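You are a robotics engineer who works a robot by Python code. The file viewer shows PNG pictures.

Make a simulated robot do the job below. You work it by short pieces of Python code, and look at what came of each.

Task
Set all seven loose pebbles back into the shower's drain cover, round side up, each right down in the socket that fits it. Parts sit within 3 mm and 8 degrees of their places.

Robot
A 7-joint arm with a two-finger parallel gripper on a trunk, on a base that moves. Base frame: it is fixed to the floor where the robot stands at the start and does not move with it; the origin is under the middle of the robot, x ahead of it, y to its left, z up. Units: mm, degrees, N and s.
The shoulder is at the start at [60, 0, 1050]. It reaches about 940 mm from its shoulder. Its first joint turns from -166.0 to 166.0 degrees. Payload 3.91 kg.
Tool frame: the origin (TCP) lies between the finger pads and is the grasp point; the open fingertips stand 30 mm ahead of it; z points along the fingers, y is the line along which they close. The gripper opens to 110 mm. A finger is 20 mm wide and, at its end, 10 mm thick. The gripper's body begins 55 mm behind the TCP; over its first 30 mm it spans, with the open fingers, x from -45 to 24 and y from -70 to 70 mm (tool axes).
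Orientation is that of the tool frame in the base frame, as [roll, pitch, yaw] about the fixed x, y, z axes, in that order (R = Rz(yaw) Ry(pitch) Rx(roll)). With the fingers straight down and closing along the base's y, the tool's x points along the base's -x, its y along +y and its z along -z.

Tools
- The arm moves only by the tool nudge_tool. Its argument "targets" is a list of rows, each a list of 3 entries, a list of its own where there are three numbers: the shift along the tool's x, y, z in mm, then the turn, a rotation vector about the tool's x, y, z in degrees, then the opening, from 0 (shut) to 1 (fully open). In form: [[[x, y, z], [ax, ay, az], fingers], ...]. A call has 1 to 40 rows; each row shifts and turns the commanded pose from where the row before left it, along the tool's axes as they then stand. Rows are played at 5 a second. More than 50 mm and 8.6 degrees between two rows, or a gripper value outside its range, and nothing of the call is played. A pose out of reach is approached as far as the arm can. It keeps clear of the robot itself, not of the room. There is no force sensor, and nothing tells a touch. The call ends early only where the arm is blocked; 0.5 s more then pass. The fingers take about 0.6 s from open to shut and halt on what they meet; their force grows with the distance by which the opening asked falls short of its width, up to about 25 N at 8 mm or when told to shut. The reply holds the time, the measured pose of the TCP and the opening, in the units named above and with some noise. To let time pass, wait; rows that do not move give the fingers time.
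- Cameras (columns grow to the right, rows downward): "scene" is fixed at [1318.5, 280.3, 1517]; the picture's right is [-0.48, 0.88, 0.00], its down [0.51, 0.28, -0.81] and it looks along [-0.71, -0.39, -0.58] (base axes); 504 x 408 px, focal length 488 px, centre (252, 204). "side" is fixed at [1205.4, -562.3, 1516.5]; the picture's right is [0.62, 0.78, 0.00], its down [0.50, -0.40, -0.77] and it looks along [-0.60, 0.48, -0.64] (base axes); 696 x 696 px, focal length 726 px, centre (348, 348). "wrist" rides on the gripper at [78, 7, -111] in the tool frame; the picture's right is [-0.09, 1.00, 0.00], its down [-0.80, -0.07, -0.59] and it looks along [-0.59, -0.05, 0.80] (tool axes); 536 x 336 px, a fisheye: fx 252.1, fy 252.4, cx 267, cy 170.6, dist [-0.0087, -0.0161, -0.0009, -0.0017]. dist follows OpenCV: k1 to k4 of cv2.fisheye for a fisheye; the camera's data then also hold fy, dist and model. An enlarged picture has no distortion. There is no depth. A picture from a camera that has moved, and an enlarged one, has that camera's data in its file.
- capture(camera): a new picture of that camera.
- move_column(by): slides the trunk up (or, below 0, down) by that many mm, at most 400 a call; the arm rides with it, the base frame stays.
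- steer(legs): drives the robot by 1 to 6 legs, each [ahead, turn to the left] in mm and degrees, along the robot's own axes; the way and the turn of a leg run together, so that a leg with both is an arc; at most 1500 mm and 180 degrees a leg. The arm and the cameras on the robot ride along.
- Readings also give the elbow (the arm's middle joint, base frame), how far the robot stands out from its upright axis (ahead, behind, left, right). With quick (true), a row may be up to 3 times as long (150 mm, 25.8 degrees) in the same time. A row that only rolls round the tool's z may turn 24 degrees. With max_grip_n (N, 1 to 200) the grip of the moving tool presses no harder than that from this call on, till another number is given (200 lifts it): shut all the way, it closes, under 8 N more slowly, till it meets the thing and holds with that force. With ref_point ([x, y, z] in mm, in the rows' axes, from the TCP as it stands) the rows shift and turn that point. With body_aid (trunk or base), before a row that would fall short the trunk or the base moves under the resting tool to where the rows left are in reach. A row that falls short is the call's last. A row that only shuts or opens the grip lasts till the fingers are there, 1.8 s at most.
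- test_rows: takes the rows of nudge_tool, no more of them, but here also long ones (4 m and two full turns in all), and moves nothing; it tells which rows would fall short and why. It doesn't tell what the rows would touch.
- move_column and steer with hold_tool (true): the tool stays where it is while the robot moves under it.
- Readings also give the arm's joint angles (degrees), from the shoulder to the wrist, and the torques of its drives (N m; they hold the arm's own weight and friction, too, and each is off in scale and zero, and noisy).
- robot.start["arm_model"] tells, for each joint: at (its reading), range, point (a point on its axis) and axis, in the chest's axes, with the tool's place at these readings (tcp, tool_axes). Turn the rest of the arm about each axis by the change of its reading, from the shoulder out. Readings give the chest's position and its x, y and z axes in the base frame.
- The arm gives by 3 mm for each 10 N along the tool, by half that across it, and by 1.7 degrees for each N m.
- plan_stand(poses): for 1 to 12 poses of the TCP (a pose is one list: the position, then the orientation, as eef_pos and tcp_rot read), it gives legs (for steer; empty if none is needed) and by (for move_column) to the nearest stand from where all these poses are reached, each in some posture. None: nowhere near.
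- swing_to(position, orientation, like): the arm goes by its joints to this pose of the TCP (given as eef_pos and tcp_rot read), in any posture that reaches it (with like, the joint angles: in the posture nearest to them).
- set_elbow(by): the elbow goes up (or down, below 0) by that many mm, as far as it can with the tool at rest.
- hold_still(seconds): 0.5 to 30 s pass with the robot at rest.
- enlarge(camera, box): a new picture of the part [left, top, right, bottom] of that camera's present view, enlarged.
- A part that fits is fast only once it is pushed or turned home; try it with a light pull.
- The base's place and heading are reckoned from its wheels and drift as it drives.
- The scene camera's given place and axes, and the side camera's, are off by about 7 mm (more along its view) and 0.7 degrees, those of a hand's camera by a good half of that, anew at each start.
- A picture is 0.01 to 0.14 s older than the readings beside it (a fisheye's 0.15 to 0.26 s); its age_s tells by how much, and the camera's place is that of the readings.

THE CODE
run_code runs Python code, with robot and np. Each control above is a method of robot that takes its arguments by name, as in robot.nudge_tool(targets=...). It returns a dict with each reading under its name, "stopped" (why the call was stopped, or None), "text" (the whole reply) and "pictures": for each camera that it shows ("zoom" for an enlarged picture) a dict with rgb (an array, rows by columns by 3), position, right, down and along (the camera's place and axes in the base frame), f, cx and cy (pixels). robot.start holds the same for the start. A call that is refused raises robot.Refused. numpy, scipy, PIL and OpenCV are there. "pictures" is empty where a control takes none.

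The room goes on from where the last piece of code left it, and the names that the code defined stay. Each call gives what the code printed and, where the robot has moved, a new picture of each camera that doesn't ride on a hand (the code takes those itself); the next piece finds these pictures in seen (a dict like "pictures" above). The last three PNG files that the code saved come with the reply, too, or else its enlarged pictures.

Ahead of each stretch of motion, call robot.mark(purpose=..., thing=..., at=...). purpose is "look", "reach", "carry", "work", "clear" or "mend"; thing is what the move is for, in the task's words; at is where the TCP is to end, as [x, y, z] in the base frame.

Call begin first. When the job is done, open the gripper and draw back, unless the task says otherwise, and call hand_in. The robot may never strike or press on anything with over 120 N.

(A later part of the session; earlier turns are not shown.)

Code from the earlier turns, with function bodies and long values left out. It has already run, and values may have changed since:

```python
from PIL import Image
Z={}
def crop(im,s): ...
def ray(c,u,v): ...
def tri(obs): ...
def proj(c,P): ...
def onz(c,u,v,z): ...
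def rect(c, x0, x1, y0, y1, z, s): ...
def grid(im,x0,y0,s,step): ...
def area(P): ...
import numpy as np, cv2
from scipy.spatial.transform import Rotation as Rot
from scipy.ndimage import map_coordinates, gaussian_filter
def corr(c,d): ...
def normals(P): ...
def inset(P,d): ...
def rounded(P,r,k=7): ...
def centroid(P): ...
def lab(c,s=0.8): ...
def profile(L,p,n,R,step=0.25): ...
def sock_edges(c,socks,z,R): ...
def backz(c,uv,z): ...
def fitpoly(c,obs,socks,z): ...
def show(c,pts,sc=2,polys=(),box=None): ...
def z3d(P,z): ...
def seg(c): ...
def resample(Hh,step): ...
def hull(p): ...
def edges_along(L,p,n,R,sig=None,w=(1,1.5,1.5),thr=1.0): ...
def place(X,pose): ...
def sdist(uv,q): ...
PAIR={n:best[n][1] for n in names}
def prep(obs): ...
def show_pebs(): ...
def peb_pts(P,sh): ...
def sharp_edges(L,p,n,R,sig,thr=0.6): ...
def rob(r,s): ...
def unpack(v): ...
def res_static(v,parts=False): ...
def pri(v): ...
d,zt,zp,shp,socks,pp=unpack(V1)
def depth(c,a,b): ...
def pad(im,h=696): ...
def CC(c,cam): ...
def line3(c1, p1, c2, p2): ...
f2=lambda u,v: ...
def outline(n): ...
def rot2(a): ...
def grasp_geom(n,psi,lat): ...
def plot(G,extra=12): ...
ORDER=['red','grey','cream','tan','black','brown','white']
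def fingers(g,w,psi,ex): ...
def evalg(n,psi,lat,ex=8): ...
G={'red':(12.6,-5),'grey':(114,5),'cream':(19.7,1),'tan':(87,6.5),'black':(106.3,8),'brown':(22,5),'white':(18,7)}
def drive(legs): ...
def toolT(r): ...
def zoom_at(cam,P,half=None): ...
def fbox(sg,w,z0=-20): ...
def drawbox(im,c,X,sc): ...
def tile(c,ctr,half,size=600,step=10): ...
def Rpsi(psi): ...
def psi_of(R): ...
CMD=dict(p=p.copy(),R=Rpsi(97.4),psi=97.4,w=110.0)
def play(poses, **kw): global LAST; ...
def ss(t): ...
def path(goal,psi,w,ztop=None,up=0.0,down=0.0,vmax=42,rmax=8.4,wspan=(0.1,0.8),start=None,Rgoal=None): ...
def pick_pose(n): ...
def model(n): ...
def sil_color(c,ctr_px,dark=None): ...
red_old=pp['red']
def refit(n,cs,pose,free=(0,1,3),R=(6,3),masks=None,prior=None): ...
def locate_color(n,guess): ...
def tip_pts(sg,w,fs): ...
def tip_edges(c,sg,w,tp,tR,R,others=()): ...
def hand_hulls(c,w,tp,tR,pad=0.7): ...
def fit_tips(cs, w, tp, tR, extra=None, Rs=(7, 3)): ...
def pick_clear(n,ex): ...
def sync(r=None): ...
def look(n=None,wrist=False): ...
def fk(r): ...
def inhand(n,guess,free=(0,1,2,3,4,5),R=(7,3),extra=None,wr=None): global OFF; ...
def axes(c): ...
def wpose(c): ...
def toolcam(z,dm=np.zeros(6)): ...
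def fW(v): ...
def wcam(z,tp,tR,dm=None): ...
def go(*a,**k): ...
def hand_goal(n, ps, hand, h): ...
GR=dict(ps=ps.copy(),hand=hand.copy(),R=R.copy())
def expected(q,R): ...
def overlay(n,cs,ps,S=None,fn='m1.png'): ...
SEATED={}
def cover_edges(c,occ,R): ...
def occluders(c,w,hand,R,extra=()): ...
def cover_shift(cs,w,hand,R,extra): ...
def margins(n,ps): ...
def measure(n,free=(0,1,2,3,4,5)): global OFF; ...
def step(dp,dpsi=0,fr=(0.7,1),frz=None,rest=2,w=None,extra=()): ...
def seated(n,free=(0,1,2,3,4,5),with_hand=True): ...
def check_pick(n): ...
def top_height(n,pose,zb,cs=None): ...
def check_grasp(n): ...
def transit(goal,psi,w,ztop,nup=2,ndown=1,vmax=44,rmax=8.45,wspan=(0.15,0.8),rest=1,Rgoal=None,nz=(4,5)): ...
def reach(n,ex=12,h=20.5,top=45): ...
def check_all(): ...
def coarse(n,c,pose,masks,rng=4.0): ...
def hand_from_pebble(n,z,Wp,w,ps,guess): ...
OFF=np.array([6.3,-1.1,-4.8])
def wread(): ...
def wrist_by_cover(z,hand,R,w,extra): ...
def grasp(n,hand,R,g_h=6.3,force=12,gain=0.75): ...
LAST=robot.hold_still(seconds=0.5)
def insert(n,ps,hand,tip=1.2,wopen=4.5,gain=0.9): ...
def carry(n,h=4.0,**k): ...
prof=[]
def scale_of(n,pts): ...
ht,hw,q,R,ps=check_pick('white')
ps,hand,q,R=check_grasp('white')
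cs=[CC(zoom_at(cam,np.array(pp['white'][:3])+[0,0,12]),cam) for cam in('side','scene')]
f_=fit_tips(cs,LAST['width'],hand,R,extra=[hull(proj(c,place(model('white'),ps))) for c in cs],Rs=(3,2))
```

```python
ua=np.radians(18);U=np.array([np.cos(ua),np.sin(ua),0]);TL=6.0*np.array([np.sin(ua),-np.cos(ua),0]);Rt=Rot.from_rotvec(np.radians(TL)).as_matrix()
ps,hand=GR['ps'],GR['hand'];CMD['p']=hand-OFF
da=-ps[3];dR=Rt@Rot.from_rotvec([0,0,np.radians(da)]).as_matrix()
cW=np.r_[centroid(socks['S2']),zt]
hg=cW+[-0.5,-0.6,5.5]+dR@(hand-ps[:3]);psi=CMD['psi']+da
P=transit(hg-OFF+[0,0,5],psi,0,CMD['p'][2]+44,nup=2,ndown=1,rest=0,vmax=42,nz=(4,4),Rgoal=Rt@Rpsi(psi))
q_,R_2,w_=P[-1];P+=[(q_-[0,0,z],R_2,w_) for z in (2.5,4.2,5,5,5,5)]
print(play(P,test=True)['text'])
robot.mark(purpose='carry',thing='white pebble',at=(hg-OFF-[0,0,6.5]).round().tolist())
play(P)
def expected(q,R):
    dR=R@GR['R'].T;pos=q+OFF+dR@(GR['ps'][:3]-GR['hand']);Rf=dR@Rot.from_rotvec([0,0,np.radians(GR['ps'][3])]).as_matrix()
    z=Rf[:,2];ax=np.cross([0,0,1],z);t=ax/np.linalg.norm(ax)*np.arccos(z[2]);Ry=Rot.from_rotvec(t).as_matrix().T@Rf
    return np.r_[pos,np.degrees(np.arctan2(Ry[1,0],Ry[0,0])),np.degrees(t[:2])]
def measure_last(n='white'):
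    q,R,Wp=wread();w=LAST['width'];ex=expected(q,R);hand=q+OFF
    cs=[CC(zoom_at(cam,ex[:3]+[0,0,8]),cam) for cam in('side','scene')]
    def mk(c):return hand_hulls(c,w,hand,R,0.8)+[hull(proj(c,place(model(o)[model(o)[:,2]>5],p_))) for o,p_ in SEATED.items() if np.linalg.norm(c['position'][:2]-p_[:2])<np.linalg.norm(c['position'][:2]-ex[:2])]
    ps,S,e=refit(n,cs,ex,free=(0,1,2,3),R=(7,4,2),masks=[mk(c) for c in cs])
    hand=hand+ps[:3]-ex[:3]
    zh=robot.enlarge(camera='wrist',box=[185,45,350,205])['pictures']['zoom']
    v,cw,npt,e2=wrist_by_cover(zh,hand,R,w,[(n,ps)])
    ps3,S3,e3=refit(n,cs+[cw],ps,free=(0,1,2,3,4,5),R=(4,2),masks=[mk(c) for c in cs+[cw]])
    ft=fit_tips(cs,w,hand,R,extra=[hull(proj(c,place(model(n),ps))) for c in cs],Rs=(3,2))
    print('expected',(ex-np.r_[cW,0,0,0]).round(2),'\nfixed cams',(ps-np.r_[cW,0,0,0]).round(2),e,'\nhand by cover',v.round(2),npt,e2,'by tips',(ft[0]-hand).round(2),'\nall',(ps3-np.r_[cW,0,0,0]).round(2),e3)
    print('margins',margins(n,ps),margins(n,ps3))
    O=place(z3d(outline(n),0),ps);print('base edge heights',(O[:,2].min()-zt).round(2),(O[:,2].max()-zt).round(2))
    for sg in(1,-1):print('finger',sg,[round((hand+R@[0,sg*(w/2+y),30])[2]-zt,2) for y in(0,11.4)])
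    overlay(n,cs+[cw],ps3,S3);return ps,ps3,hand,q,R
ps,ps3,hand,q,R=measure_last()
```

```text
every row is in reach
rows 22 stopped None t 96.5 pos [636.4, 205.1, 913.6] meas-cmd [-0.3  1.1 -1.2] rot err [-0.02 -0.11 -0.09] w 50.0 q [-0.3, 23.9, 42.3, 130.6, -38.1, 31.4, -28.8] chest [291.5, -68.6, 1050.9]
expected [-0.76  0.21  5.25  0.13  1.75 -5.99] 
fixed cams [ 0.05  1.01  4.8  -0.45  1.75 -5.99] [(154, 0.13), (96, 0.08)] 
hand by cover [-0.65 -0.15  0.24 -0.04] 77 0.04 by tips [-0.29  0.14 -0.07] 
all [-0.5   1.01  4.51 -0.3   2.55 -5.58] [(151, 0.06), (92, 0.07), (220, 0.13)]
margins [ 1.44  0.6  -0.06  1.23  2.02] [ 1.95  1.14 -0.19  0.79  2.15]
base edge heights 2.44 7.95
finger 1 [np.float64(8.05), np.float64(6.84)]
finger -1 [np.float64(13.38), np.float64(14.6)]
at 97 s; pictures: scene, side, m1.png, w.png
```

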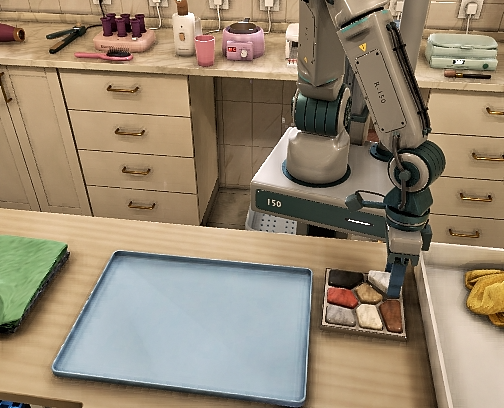

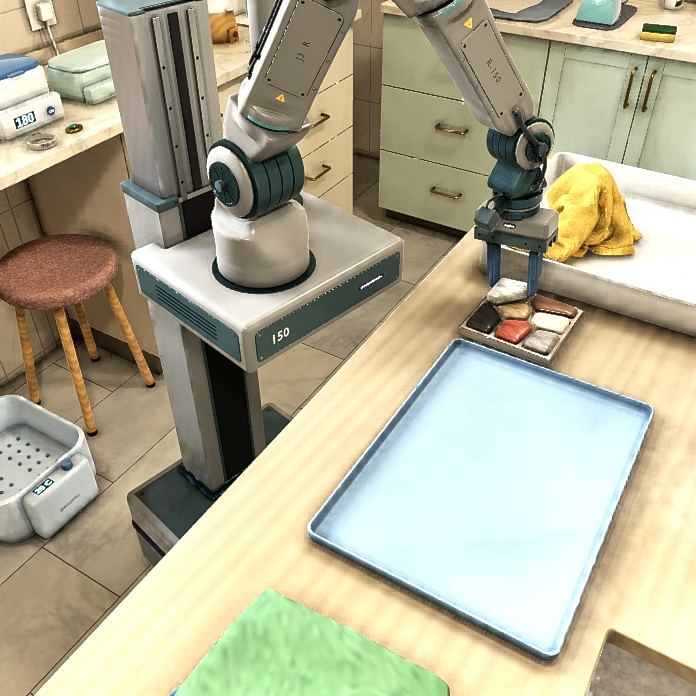

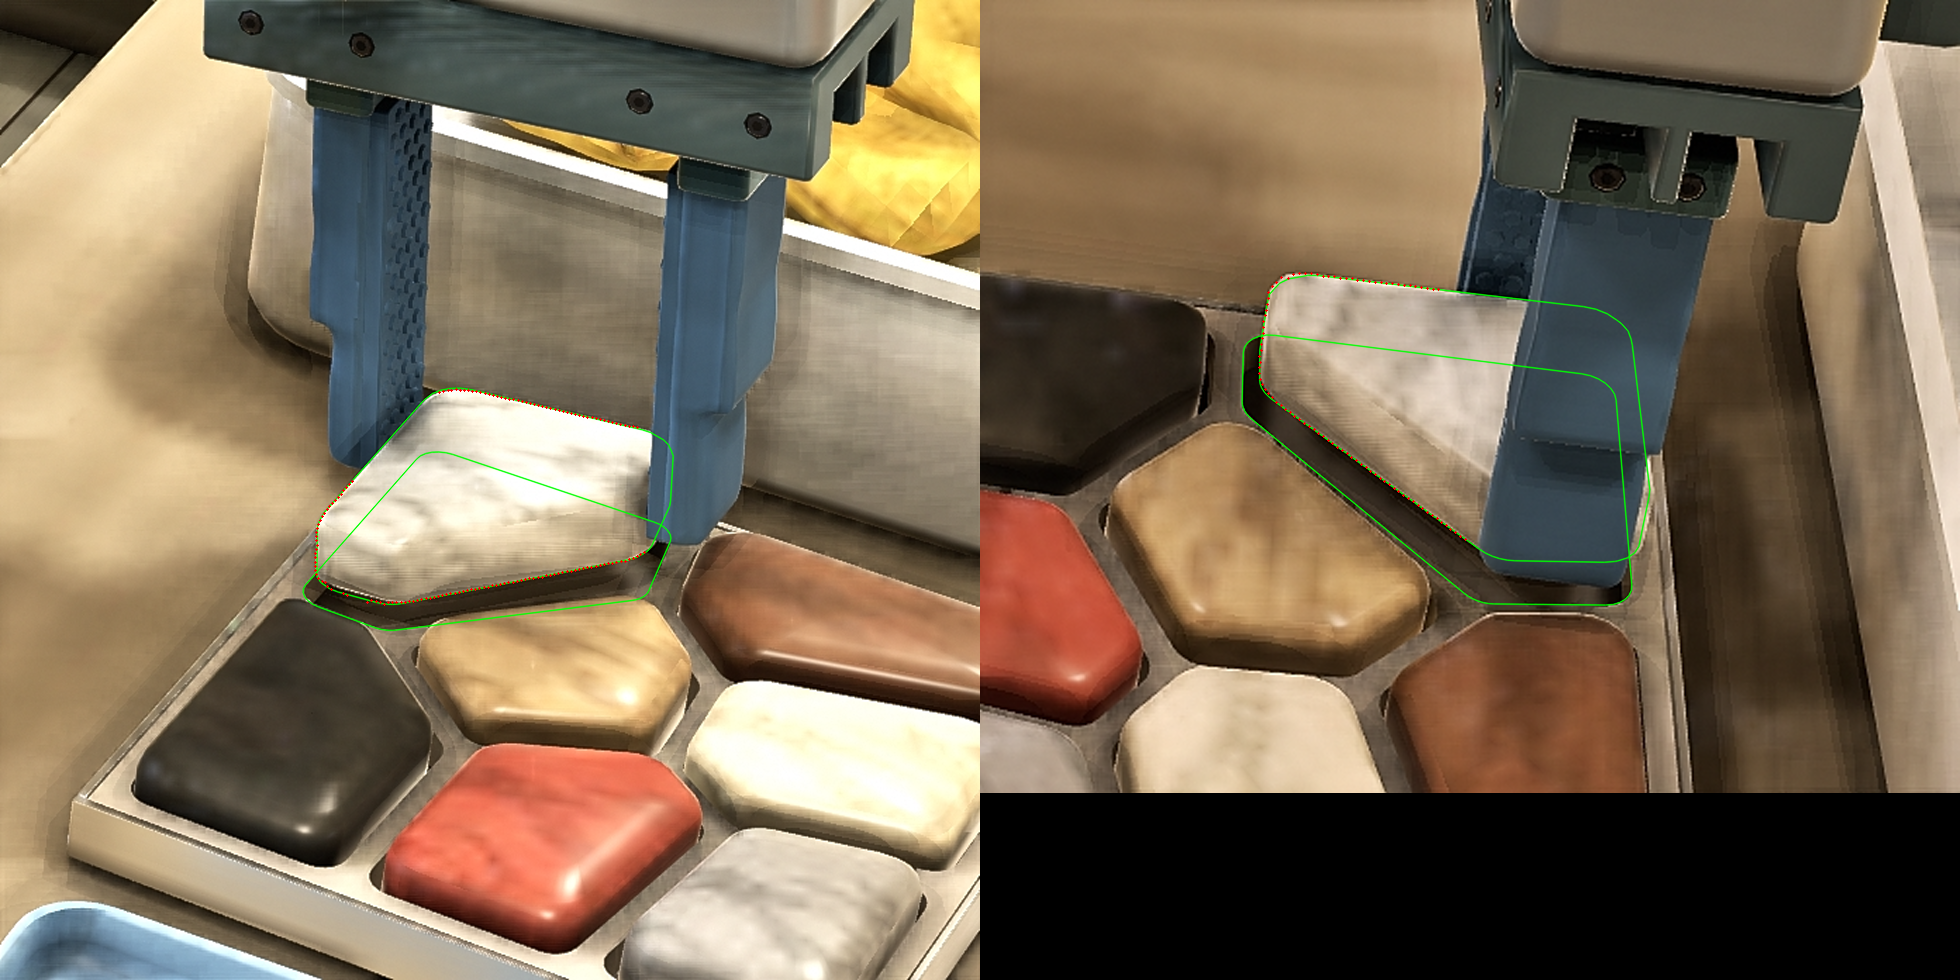

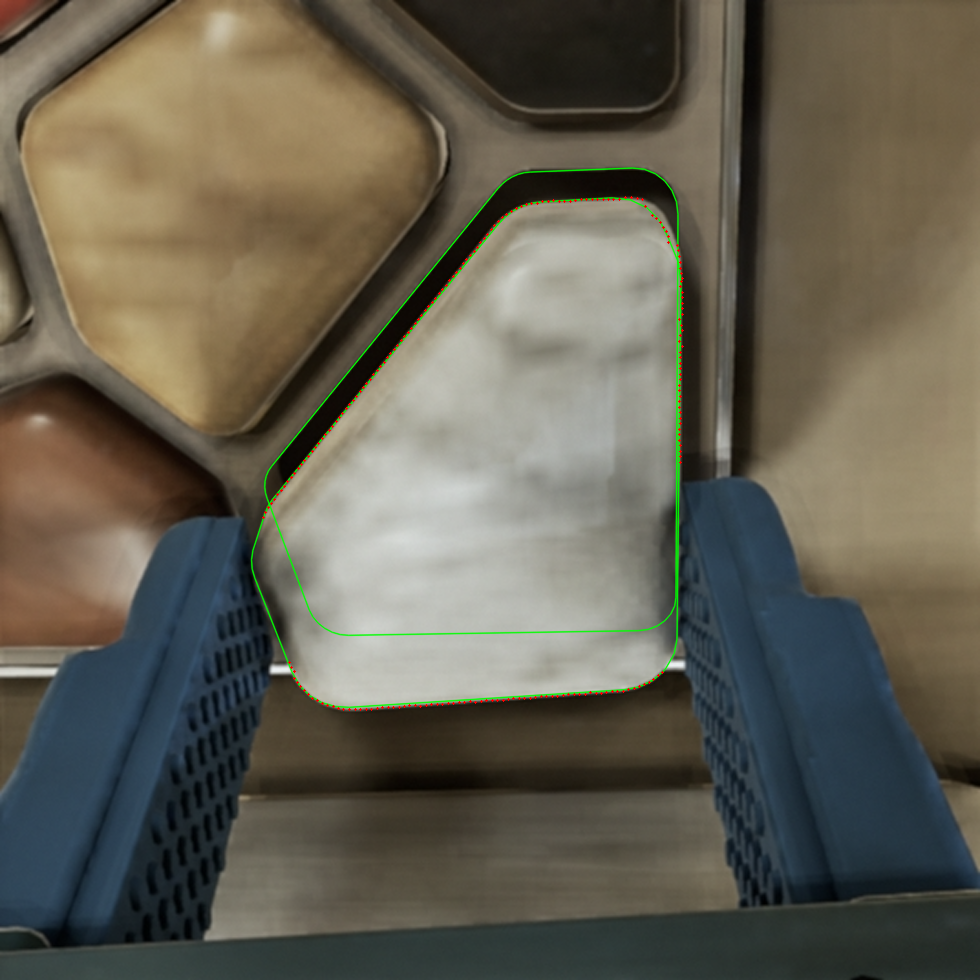

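```python
play(step([0.3,-0.65,-5.6],0.35,fr=(0.8,1,1,1),frz=(0.15,0.4,0.8,1),rest=3))
ps,ps3,hand,q,R=measure_last()
```

```text
rows 7 stopped None t 98.0 pos [637.0, 204.1, 909.8] meas-cmd [-0.   0.7  0.6] rot err [ 0.07 -0.08 -0.04] w 50.0 q [-0.8, 24.5, 41.6, 130.7, -39.1, 30.8, -28.5] chest [291.5, -68.6, 1050.9]
Traceback (most recent call last):
  File "code65", line 22, in measure_last
    v,cw,npt,e2=wrist_by_cover(zh,hand,R,w,[(n,ps)])
                ~~~~~~~~~~~~~~^^^^^^^^^^^^^^^^^^^^^^
  File "code45", line 10, in wrist_by_cover
    r=least_squares(lambda v:np.r_[np.sum((proj(cam(v),P3)-Q)*Nn,1)*160/z['f'],v/[4,4,4,1]],v,loss='soft_l1',f_scale=0.1);v=r.x
  File "code45", line 10, in <lambda>
    r=least_squares(lambda v:np.r_[np.sum((proj(cam(v),P3)-Q)*Nn,1)*160/z['f'],v/[4,4,4,1]],v,loss='soft_l1',f_scale=0.1);v=r.x
                                           ~~~~^^^^^^^^^^^
  File "code3", line 11, in proj
    P=np.asarray(P,float);d=P-c['position']
                            ~^~~~~~~~~~~~~~
ValueError: operands could not be broadcast together with shapes (0,) (3,)
at 98 s; pictures: scene, side, 313_zoom.png, 314_zoom.png, 315_zoom.png
```

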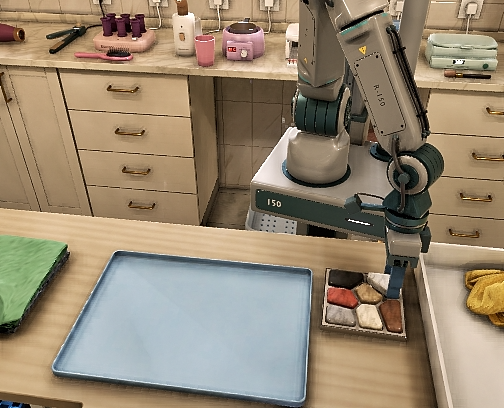

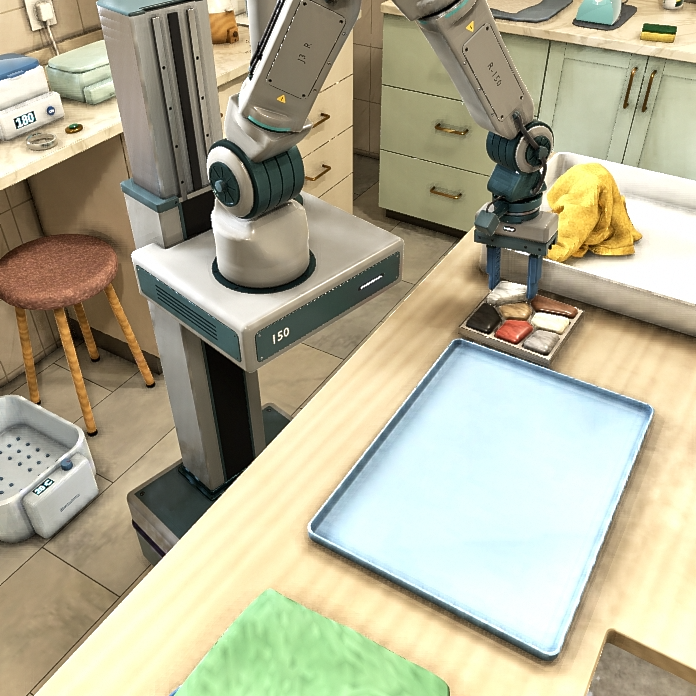

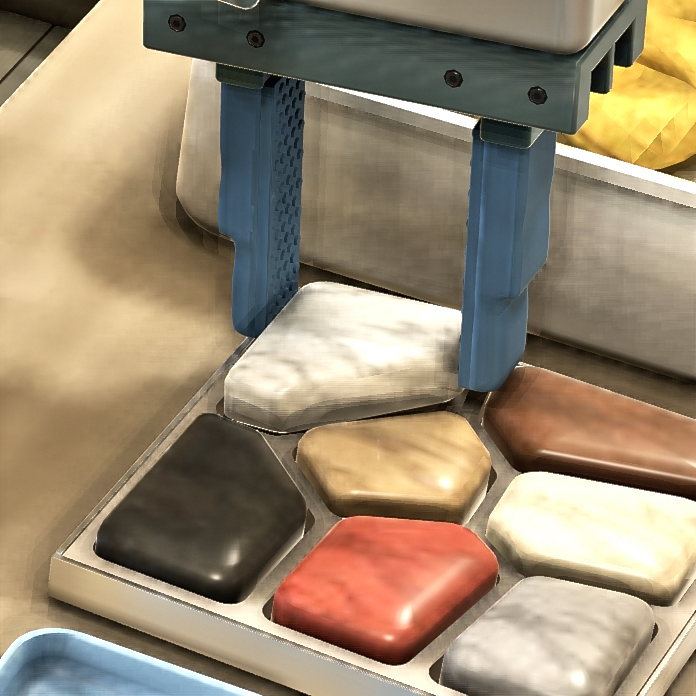

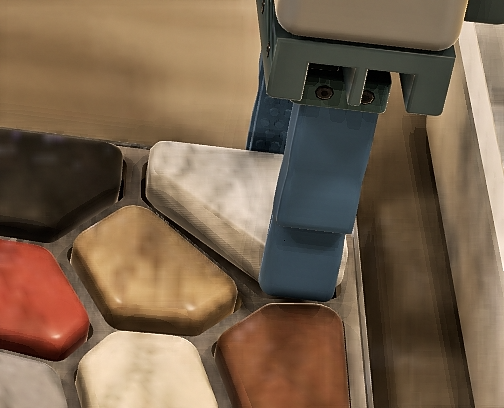

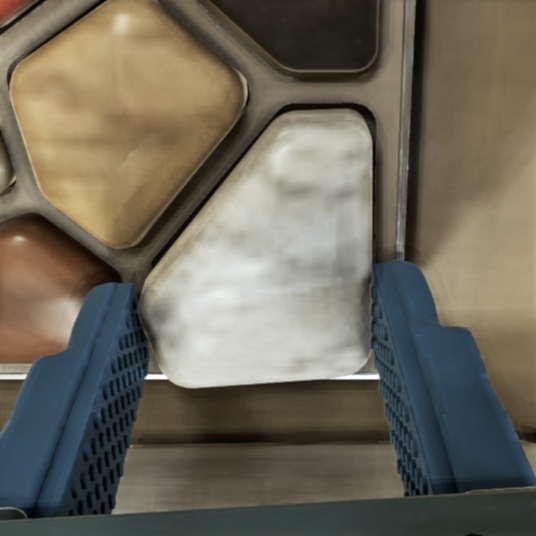

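```python
n='white';q,R,Wp=wread();w=LAST['width'];ex=expected(q,R);hand=q+OFF
cs=[CC(zoom_at(cam,ex[:3]+[0,0,8]),cam) for cam in('side','scene')]
ft=fit_tips(cs,w,hand,R,extra=[hull(proj(c,place(model(n),ex))) for c in cs],Rs=(4,2));print('by tips',ft[0]-hand,ft[3])
ex[:3]+=ft[0]-hand;hand=ft[0]
def mk(c):return hand_hulls(c,w,hand,R,0.8)+[hull(proj(c,place(model(o)[model(o)[:,2]>5],p_))) for o,p_ in SEATED.items()]
ps,S,e=refit(n,cs,ex,free=(0,1,2,3),R=(4,2),masks=[mk(c) for c in cs])
print('expected',ex-np.r_[cW,0,0,0],'fitted',ps-np.r_[cW,0,0,0],e,margins(n,ps),margins(n,ex))
O=place(z3d(outline(n),0),ps);print('base edge heights',(O[:,2].min()-zt).round(2),(O[:,2].max()-zt).round(2))
for sg in(1,-1):print('finger',sg,[round((hand+R@[0,sg*(w/2+y),30])[2]-zt,2) for y in(0,11.4)])
overlay(n,cs,ps,S)
```

```text
by tips [ 0.596  1.168 -0.6  ] 0.13
expected [ 0.633  0.597  0.216  0.658  1.857 -5.973] fitted [ 0.9    0.484  0.287  0.031  1.857 -5.973] [(120, 0.07), (91, 0.07)] [0.45 0.21 0.81 2.06 1.2 ] [0.49 0.41 0.4  1.66 1.23]
base edge heights -2.06 3.45
finger 1 [np.float64(3.47), np.float64(2.25)]
finger -1 [np.float64(8.82), np.float64(10.03)]
at 98 s; pictures: m1.png
```

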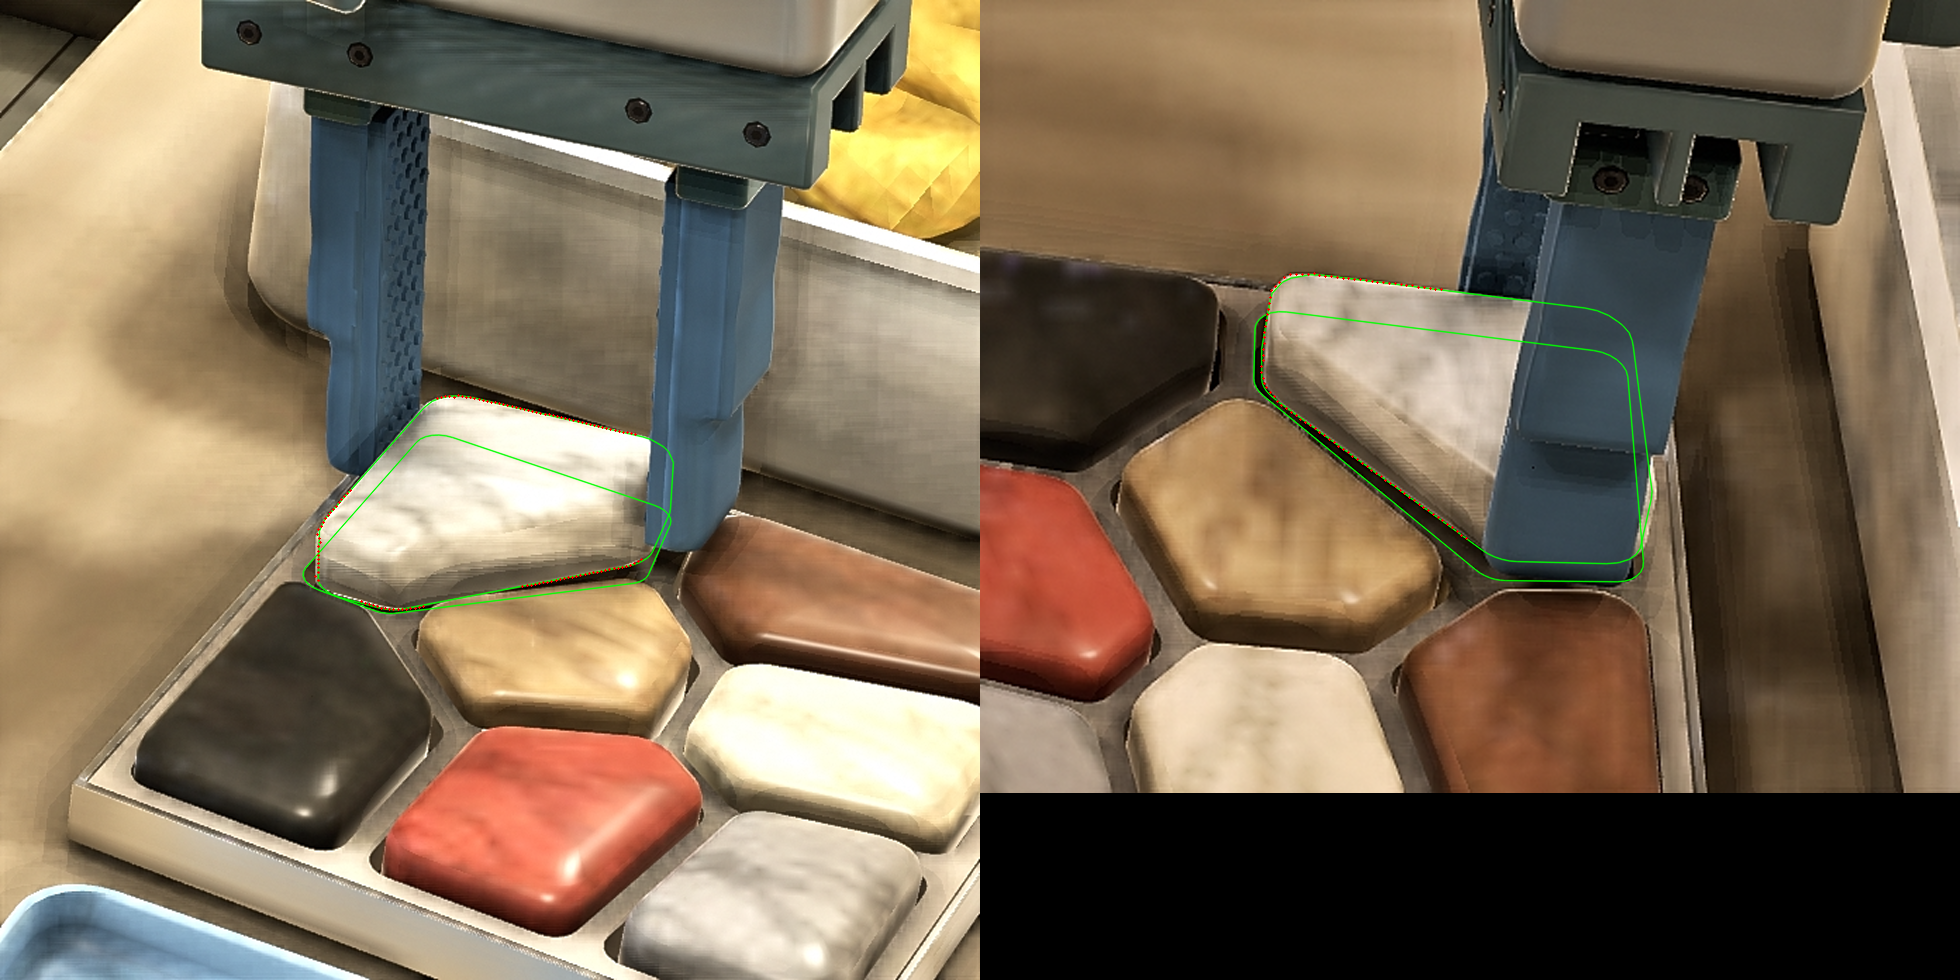

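```python
P=step([-0.7,-0.4,-1.2],0,fr=(1,),rest=2)
P+=[(P[-1][0],P[-1][1],LAST['width']+4)]*3
play(P)
pz=seated('white',free=(0,1,2,3),with_hand=False)
zh=robot.enlarge(camera='wrist',box=[185,45,350,205])['pictures']['zoom'];Image.fromarray(zh['rgb']).resize((980,980),Image.BICUBIC).save('w.png')
```

```text
rows 6 stopped None t 99.6 pos [636.2, 203.8, 908.6] meas-cmd [-0.1  0.8  0.6] rot err [ 0.07 -0.08 -0.04] w 54.4 q [-1.1, 24.7, 41.3, 130.8, -39.5, 30.5, -28.1] chest [291.5, -68.7, 1050.9]
white off its place by [-0.26  0.14  0.62  0.73  0.    0.  ] [(86, 0.01), (32, 0.07)]
at 100 s; pictures: scene, side, m1.png, w.png
```

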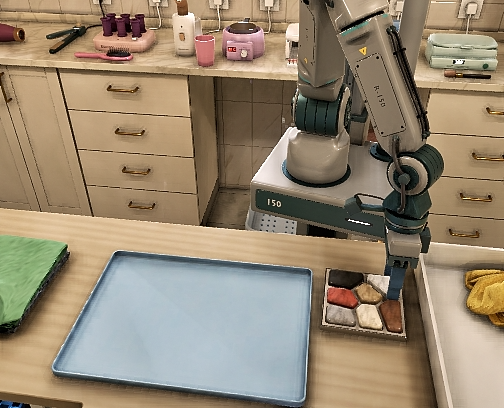

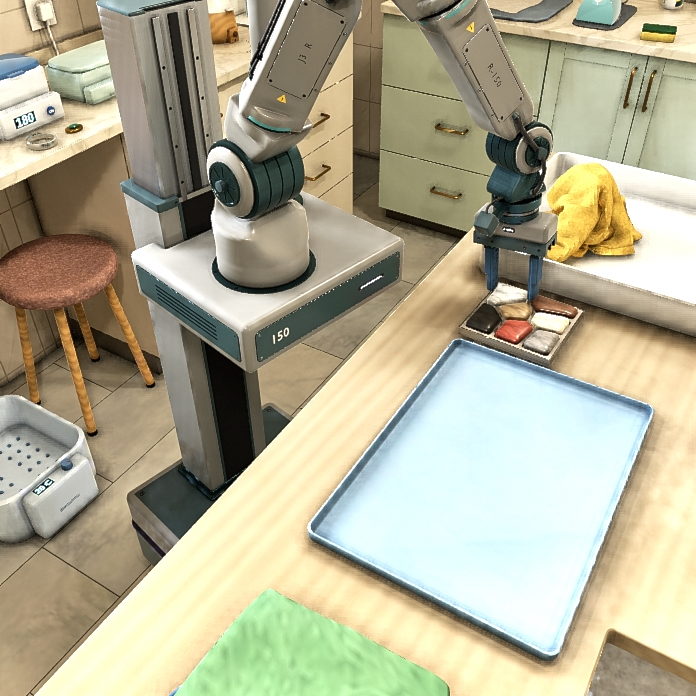

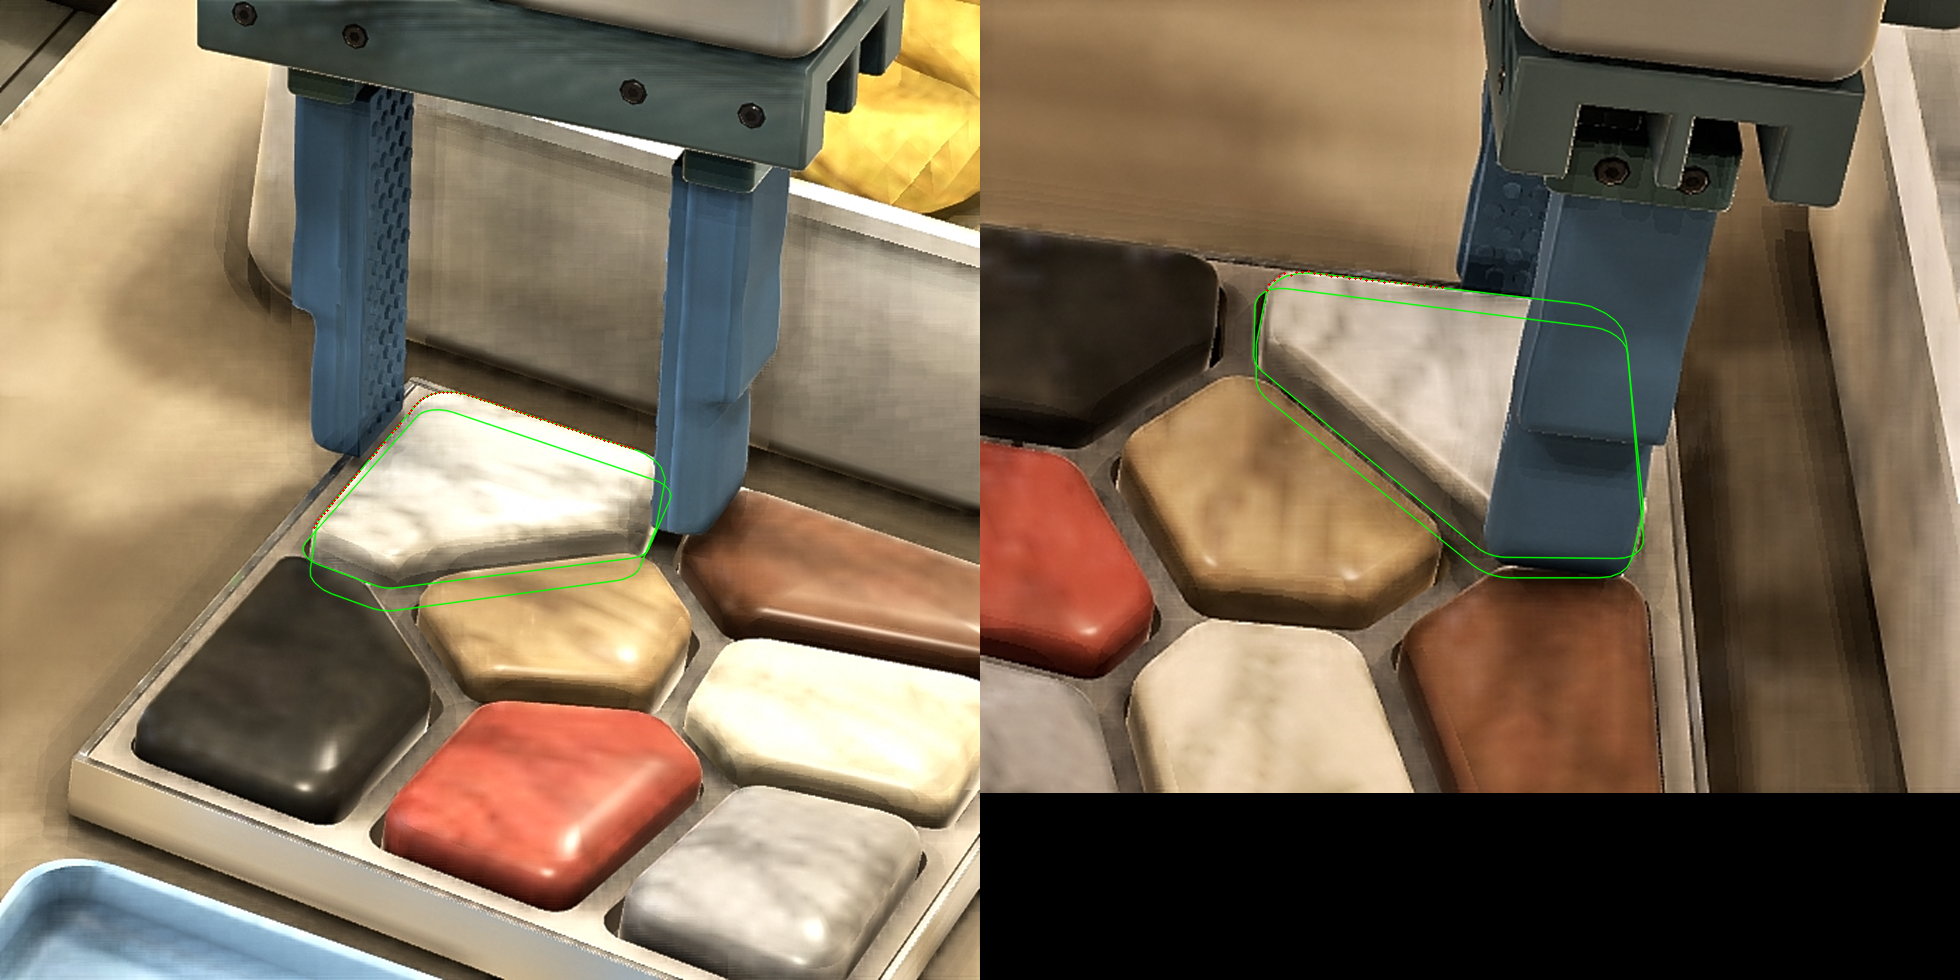

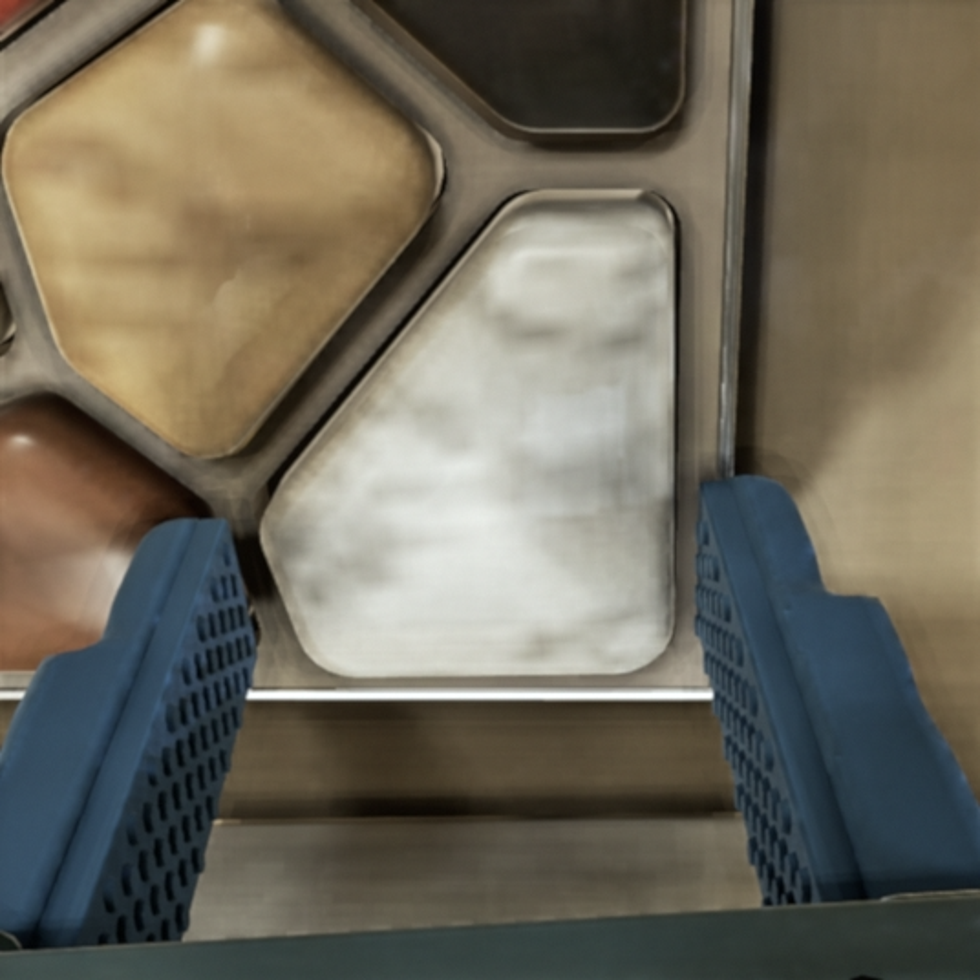

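```python
SEATED['white']=np.r_[pz[:2],zt-6.4,pz[3]]
p0_=CMD['p'].copy();w0=CMD['w'];psi=CMD['psi'];T0=Rot.from_matrix(CMD['R']@Rpsi(psi).T).as_rotvec()
robot.mark(purpose='clear',thing='drain cover with its seven pebbles',at=(p0_+[0,0,150]).round().tolist())
P=[]
for i in range(1,9):
    s=ss(i/8);u=np.clip((i-2)/6,0,1)
    P.append((p0_+[0,0,150*s],Rot.from_rotvec(T0*(1-ss(u))).as_matrix()@Rpsi(psi),w0+(110-w0)*u))
play(P+[P[-1]]*2)
cs=check_all()
print('cover shift',[None])
out={}
for n in ORDER:
    c2=[CC(zoom_at(cam,np.r_[SEATED[n][:2],zt+3]),cam) for cam in('side','scene')]
    hs=[]
    for dx,dy in ((0,0),(7,0),(-7,0),(0,7),(0,-7)):
        hs.append(top_height(n,SEATED[n]+[dx,dy,0,0],zt,c2) if False else top_height(n,SEATED[n]+[dx,dy,0,0],zt-6.4,c2))
    ex=np.r_[centroid(socks[PAIR[n]]),zt-6.4,0,0,0]
    masks=[[hull(proj(c,place(np.vstack([z3d(outline(n),0),z3d(outline(n),7)]),ex)))]+[hull(proj(c,place(model(o)[model(o)[:,2]>5],p_))) for o,p_ in SEATED.items() if o!=n and np.linalg.norm(c['position'][:2]-p_[:2])<np.linalg.norm(c['position'][:2]-ex[:2])] for c in c2]
    ps_,S,e=refit(n,c2,np.r_[SEATED[n][:2],zt-6.4,SEATED[n][3],0,0],free=(0,1,3),R=(3,2),masks=masks)
    print(n,'off centre',(ps_-ex)[[0,1,3]].round(2),e,'top',hs)
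Image.fromarray(np.hstack([pad(cv2.resize(c['rgb'],None,fx=980/c['rgb'].shape[1],fy=980/c['rgb'].shape[1],interpolation=cv2.INTER_CUBIC),980) for c in cs])).save('final.png')
```

```text
rows 10 stopped None t 101.9 pos [637.9, 202.6, 1056.4] meas-cmd [ 1.6 -0.4 -1.6] rot err [ 0.13 -0.38  0.05] w 109.3 q [19.4, 10.5, 60.4, 118.1, -11.1, 56.8, -54.9] chest [291.9, -67.8, 1049.7]
red top above socket floor (0.83, 16.0)
grey top above socket floor (0.95, 15.875)
cream top above socket floor (0.94, 16.0)
tan top above socket floor (0.91, 15.875)
black top above socket floor (0.61, 16.125)
brown top above socket floor (0.46, 15.875)
white top above socket floor (0.86, 16.0)
cover shift [None]
red off centre [ 0.68  0.43 -0.48] [(100, 0.08), (74, 0.04)] top [(0.8, 15.375), (0.33, 15.625), (0.32, 14.375), (0.72, 15.375), (0.65, 14.875)]
grey off centre [0.19 1.   0.39] [(90, 0.06), (84, 0.06)] top [(0.94, 15.375), (0.74, 15.25), (0.8, 15.25), (0.93, 15.25), (0.92, 15.25)]
cream off centre [-0.8  -0.53 -0.27] [(97, 0.12), (86, 0.07)] top [(0.94, 15.375), (0.93, 15.125), (0.3, 14.375), (0.85, 12.875), (0.89, 15.375)]
tan off centre [-0.64 -0.2  -0.47] [(83, 0.07), (74, 0.08)] top [(0.94, 15.375), (0.74, 15.375), (0.78, 13.875), (0.68, 14.875), (0.89, 15.375)]
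black off centre [-1.64 -0.44 -0.03] [(85, 0.11), (75, 0.05)] top [(0.7, 15.375), (0.44, 15.625), (0.81, 14.375), (0.58, 15.625), (0.54, 15.0)]
brown off centre [0.19 0.2  0.02] [(104, 0.06), (97, 0.1)] top [(0.49, 15.125), (0.62, 15.125), (0.32, 15.875), (0.45, 24.875), (0.52, 15.5)]
white off centre [-0.39  0.41  0.84] [(106, 0.07), (100, 0.08)] top [(0.85, 15.375), (0.85, 15.375), (0.68, 14.75), (0.84, 15.25), (0.87, 15.375)]
at 102 s; pictures: scene, side, c1.png, final.png
```

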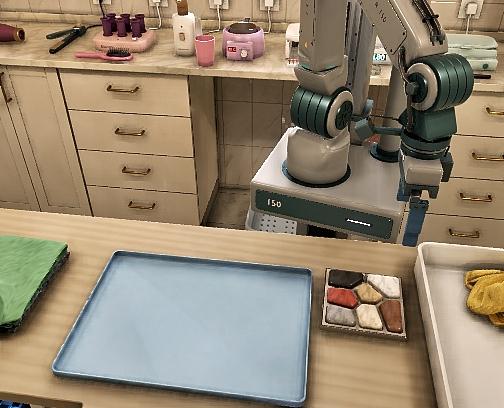

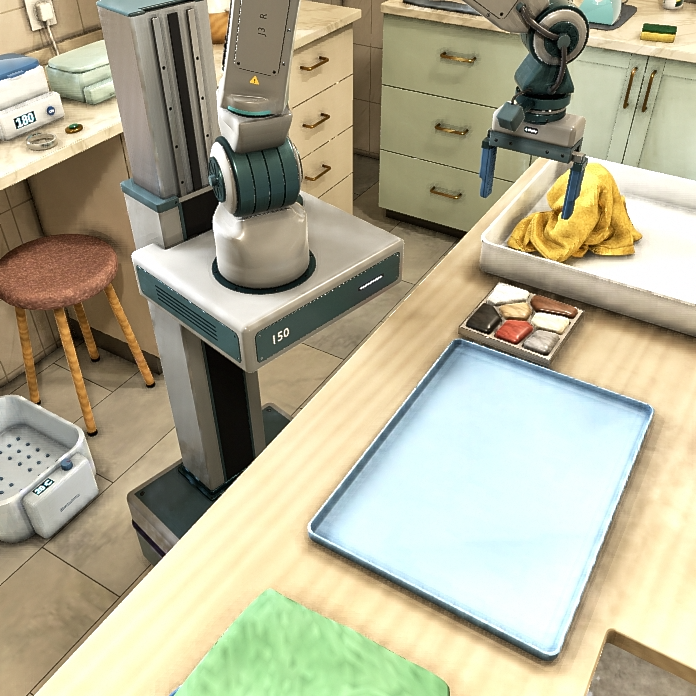

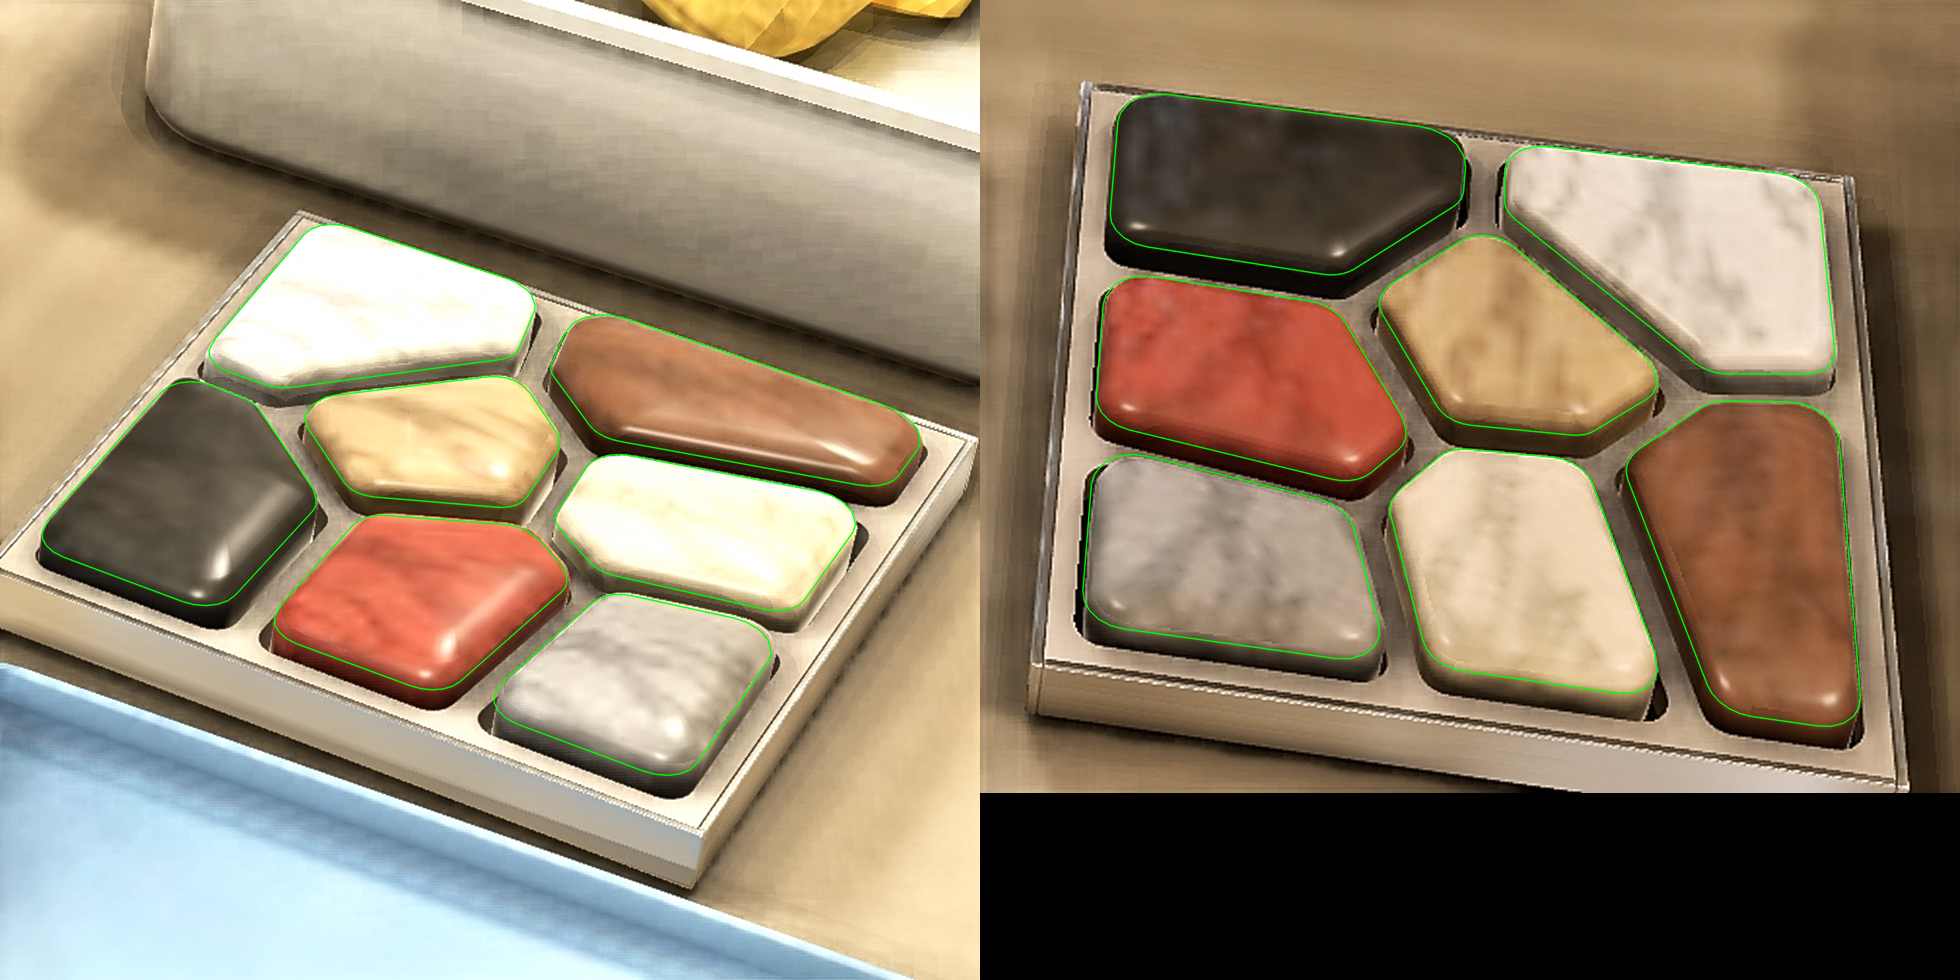

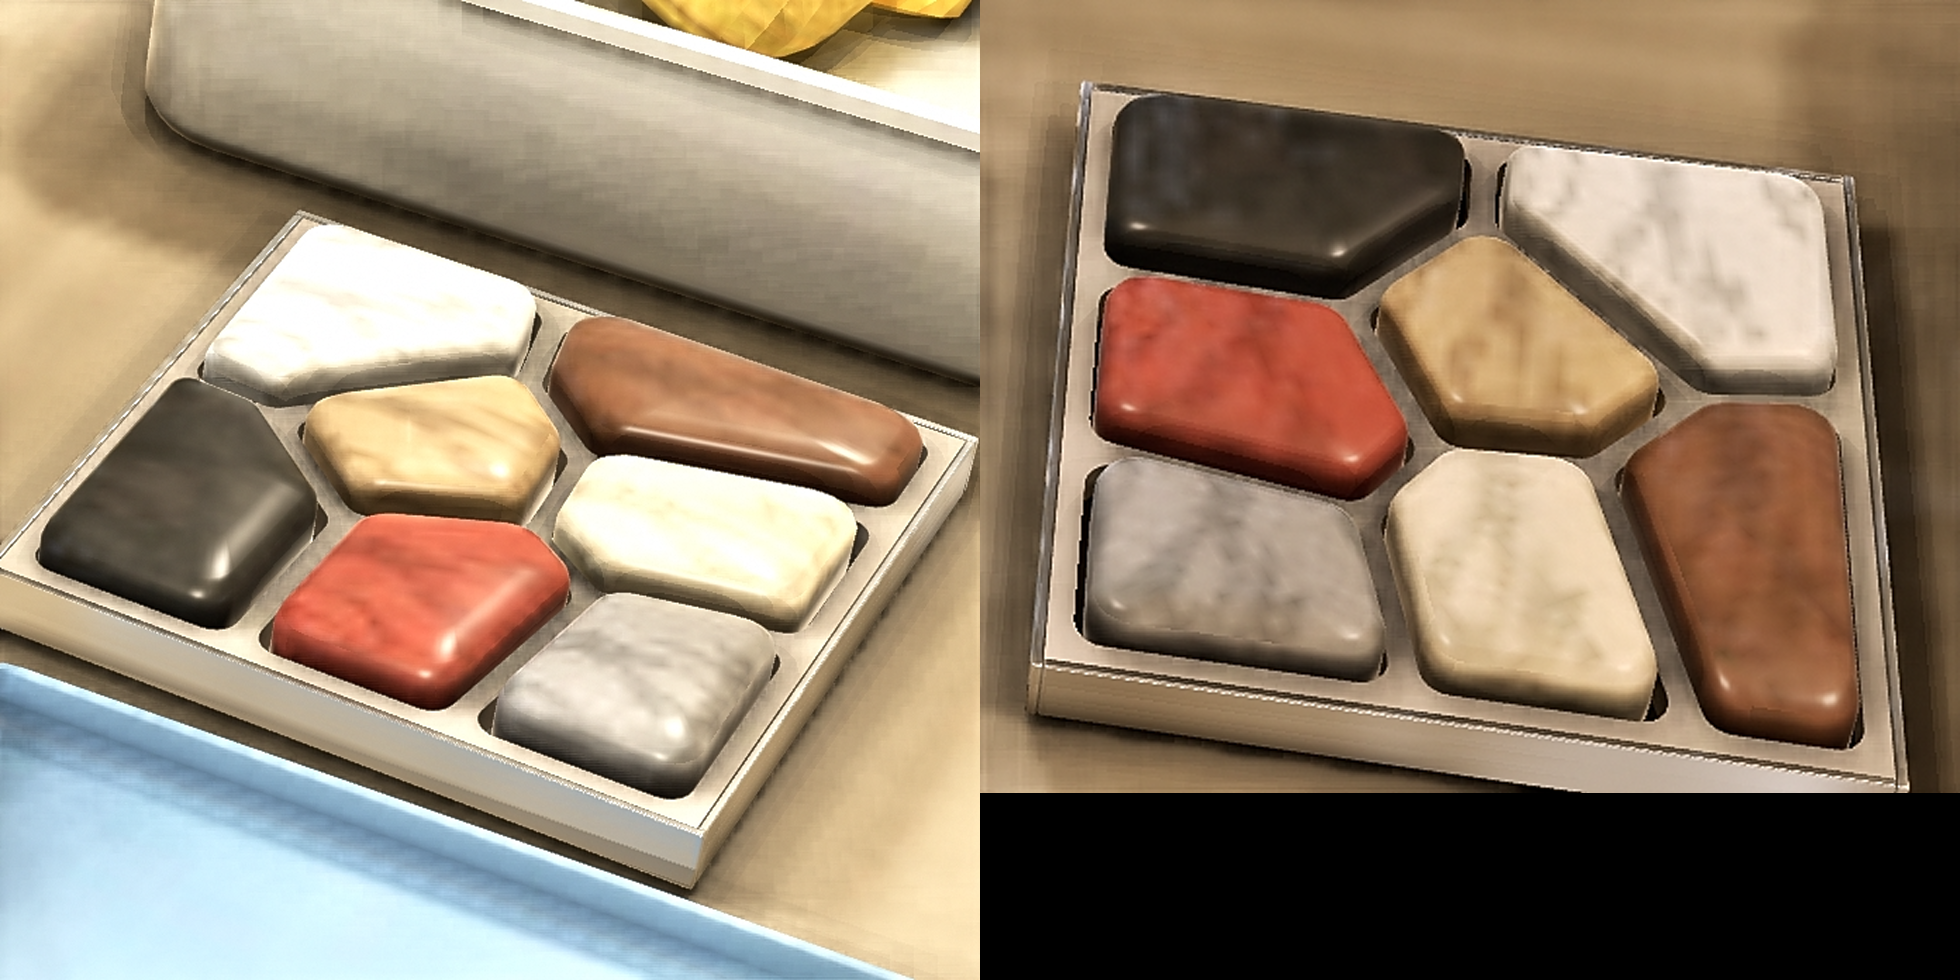

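Request:
hand_in()

```text
Handed in.
```

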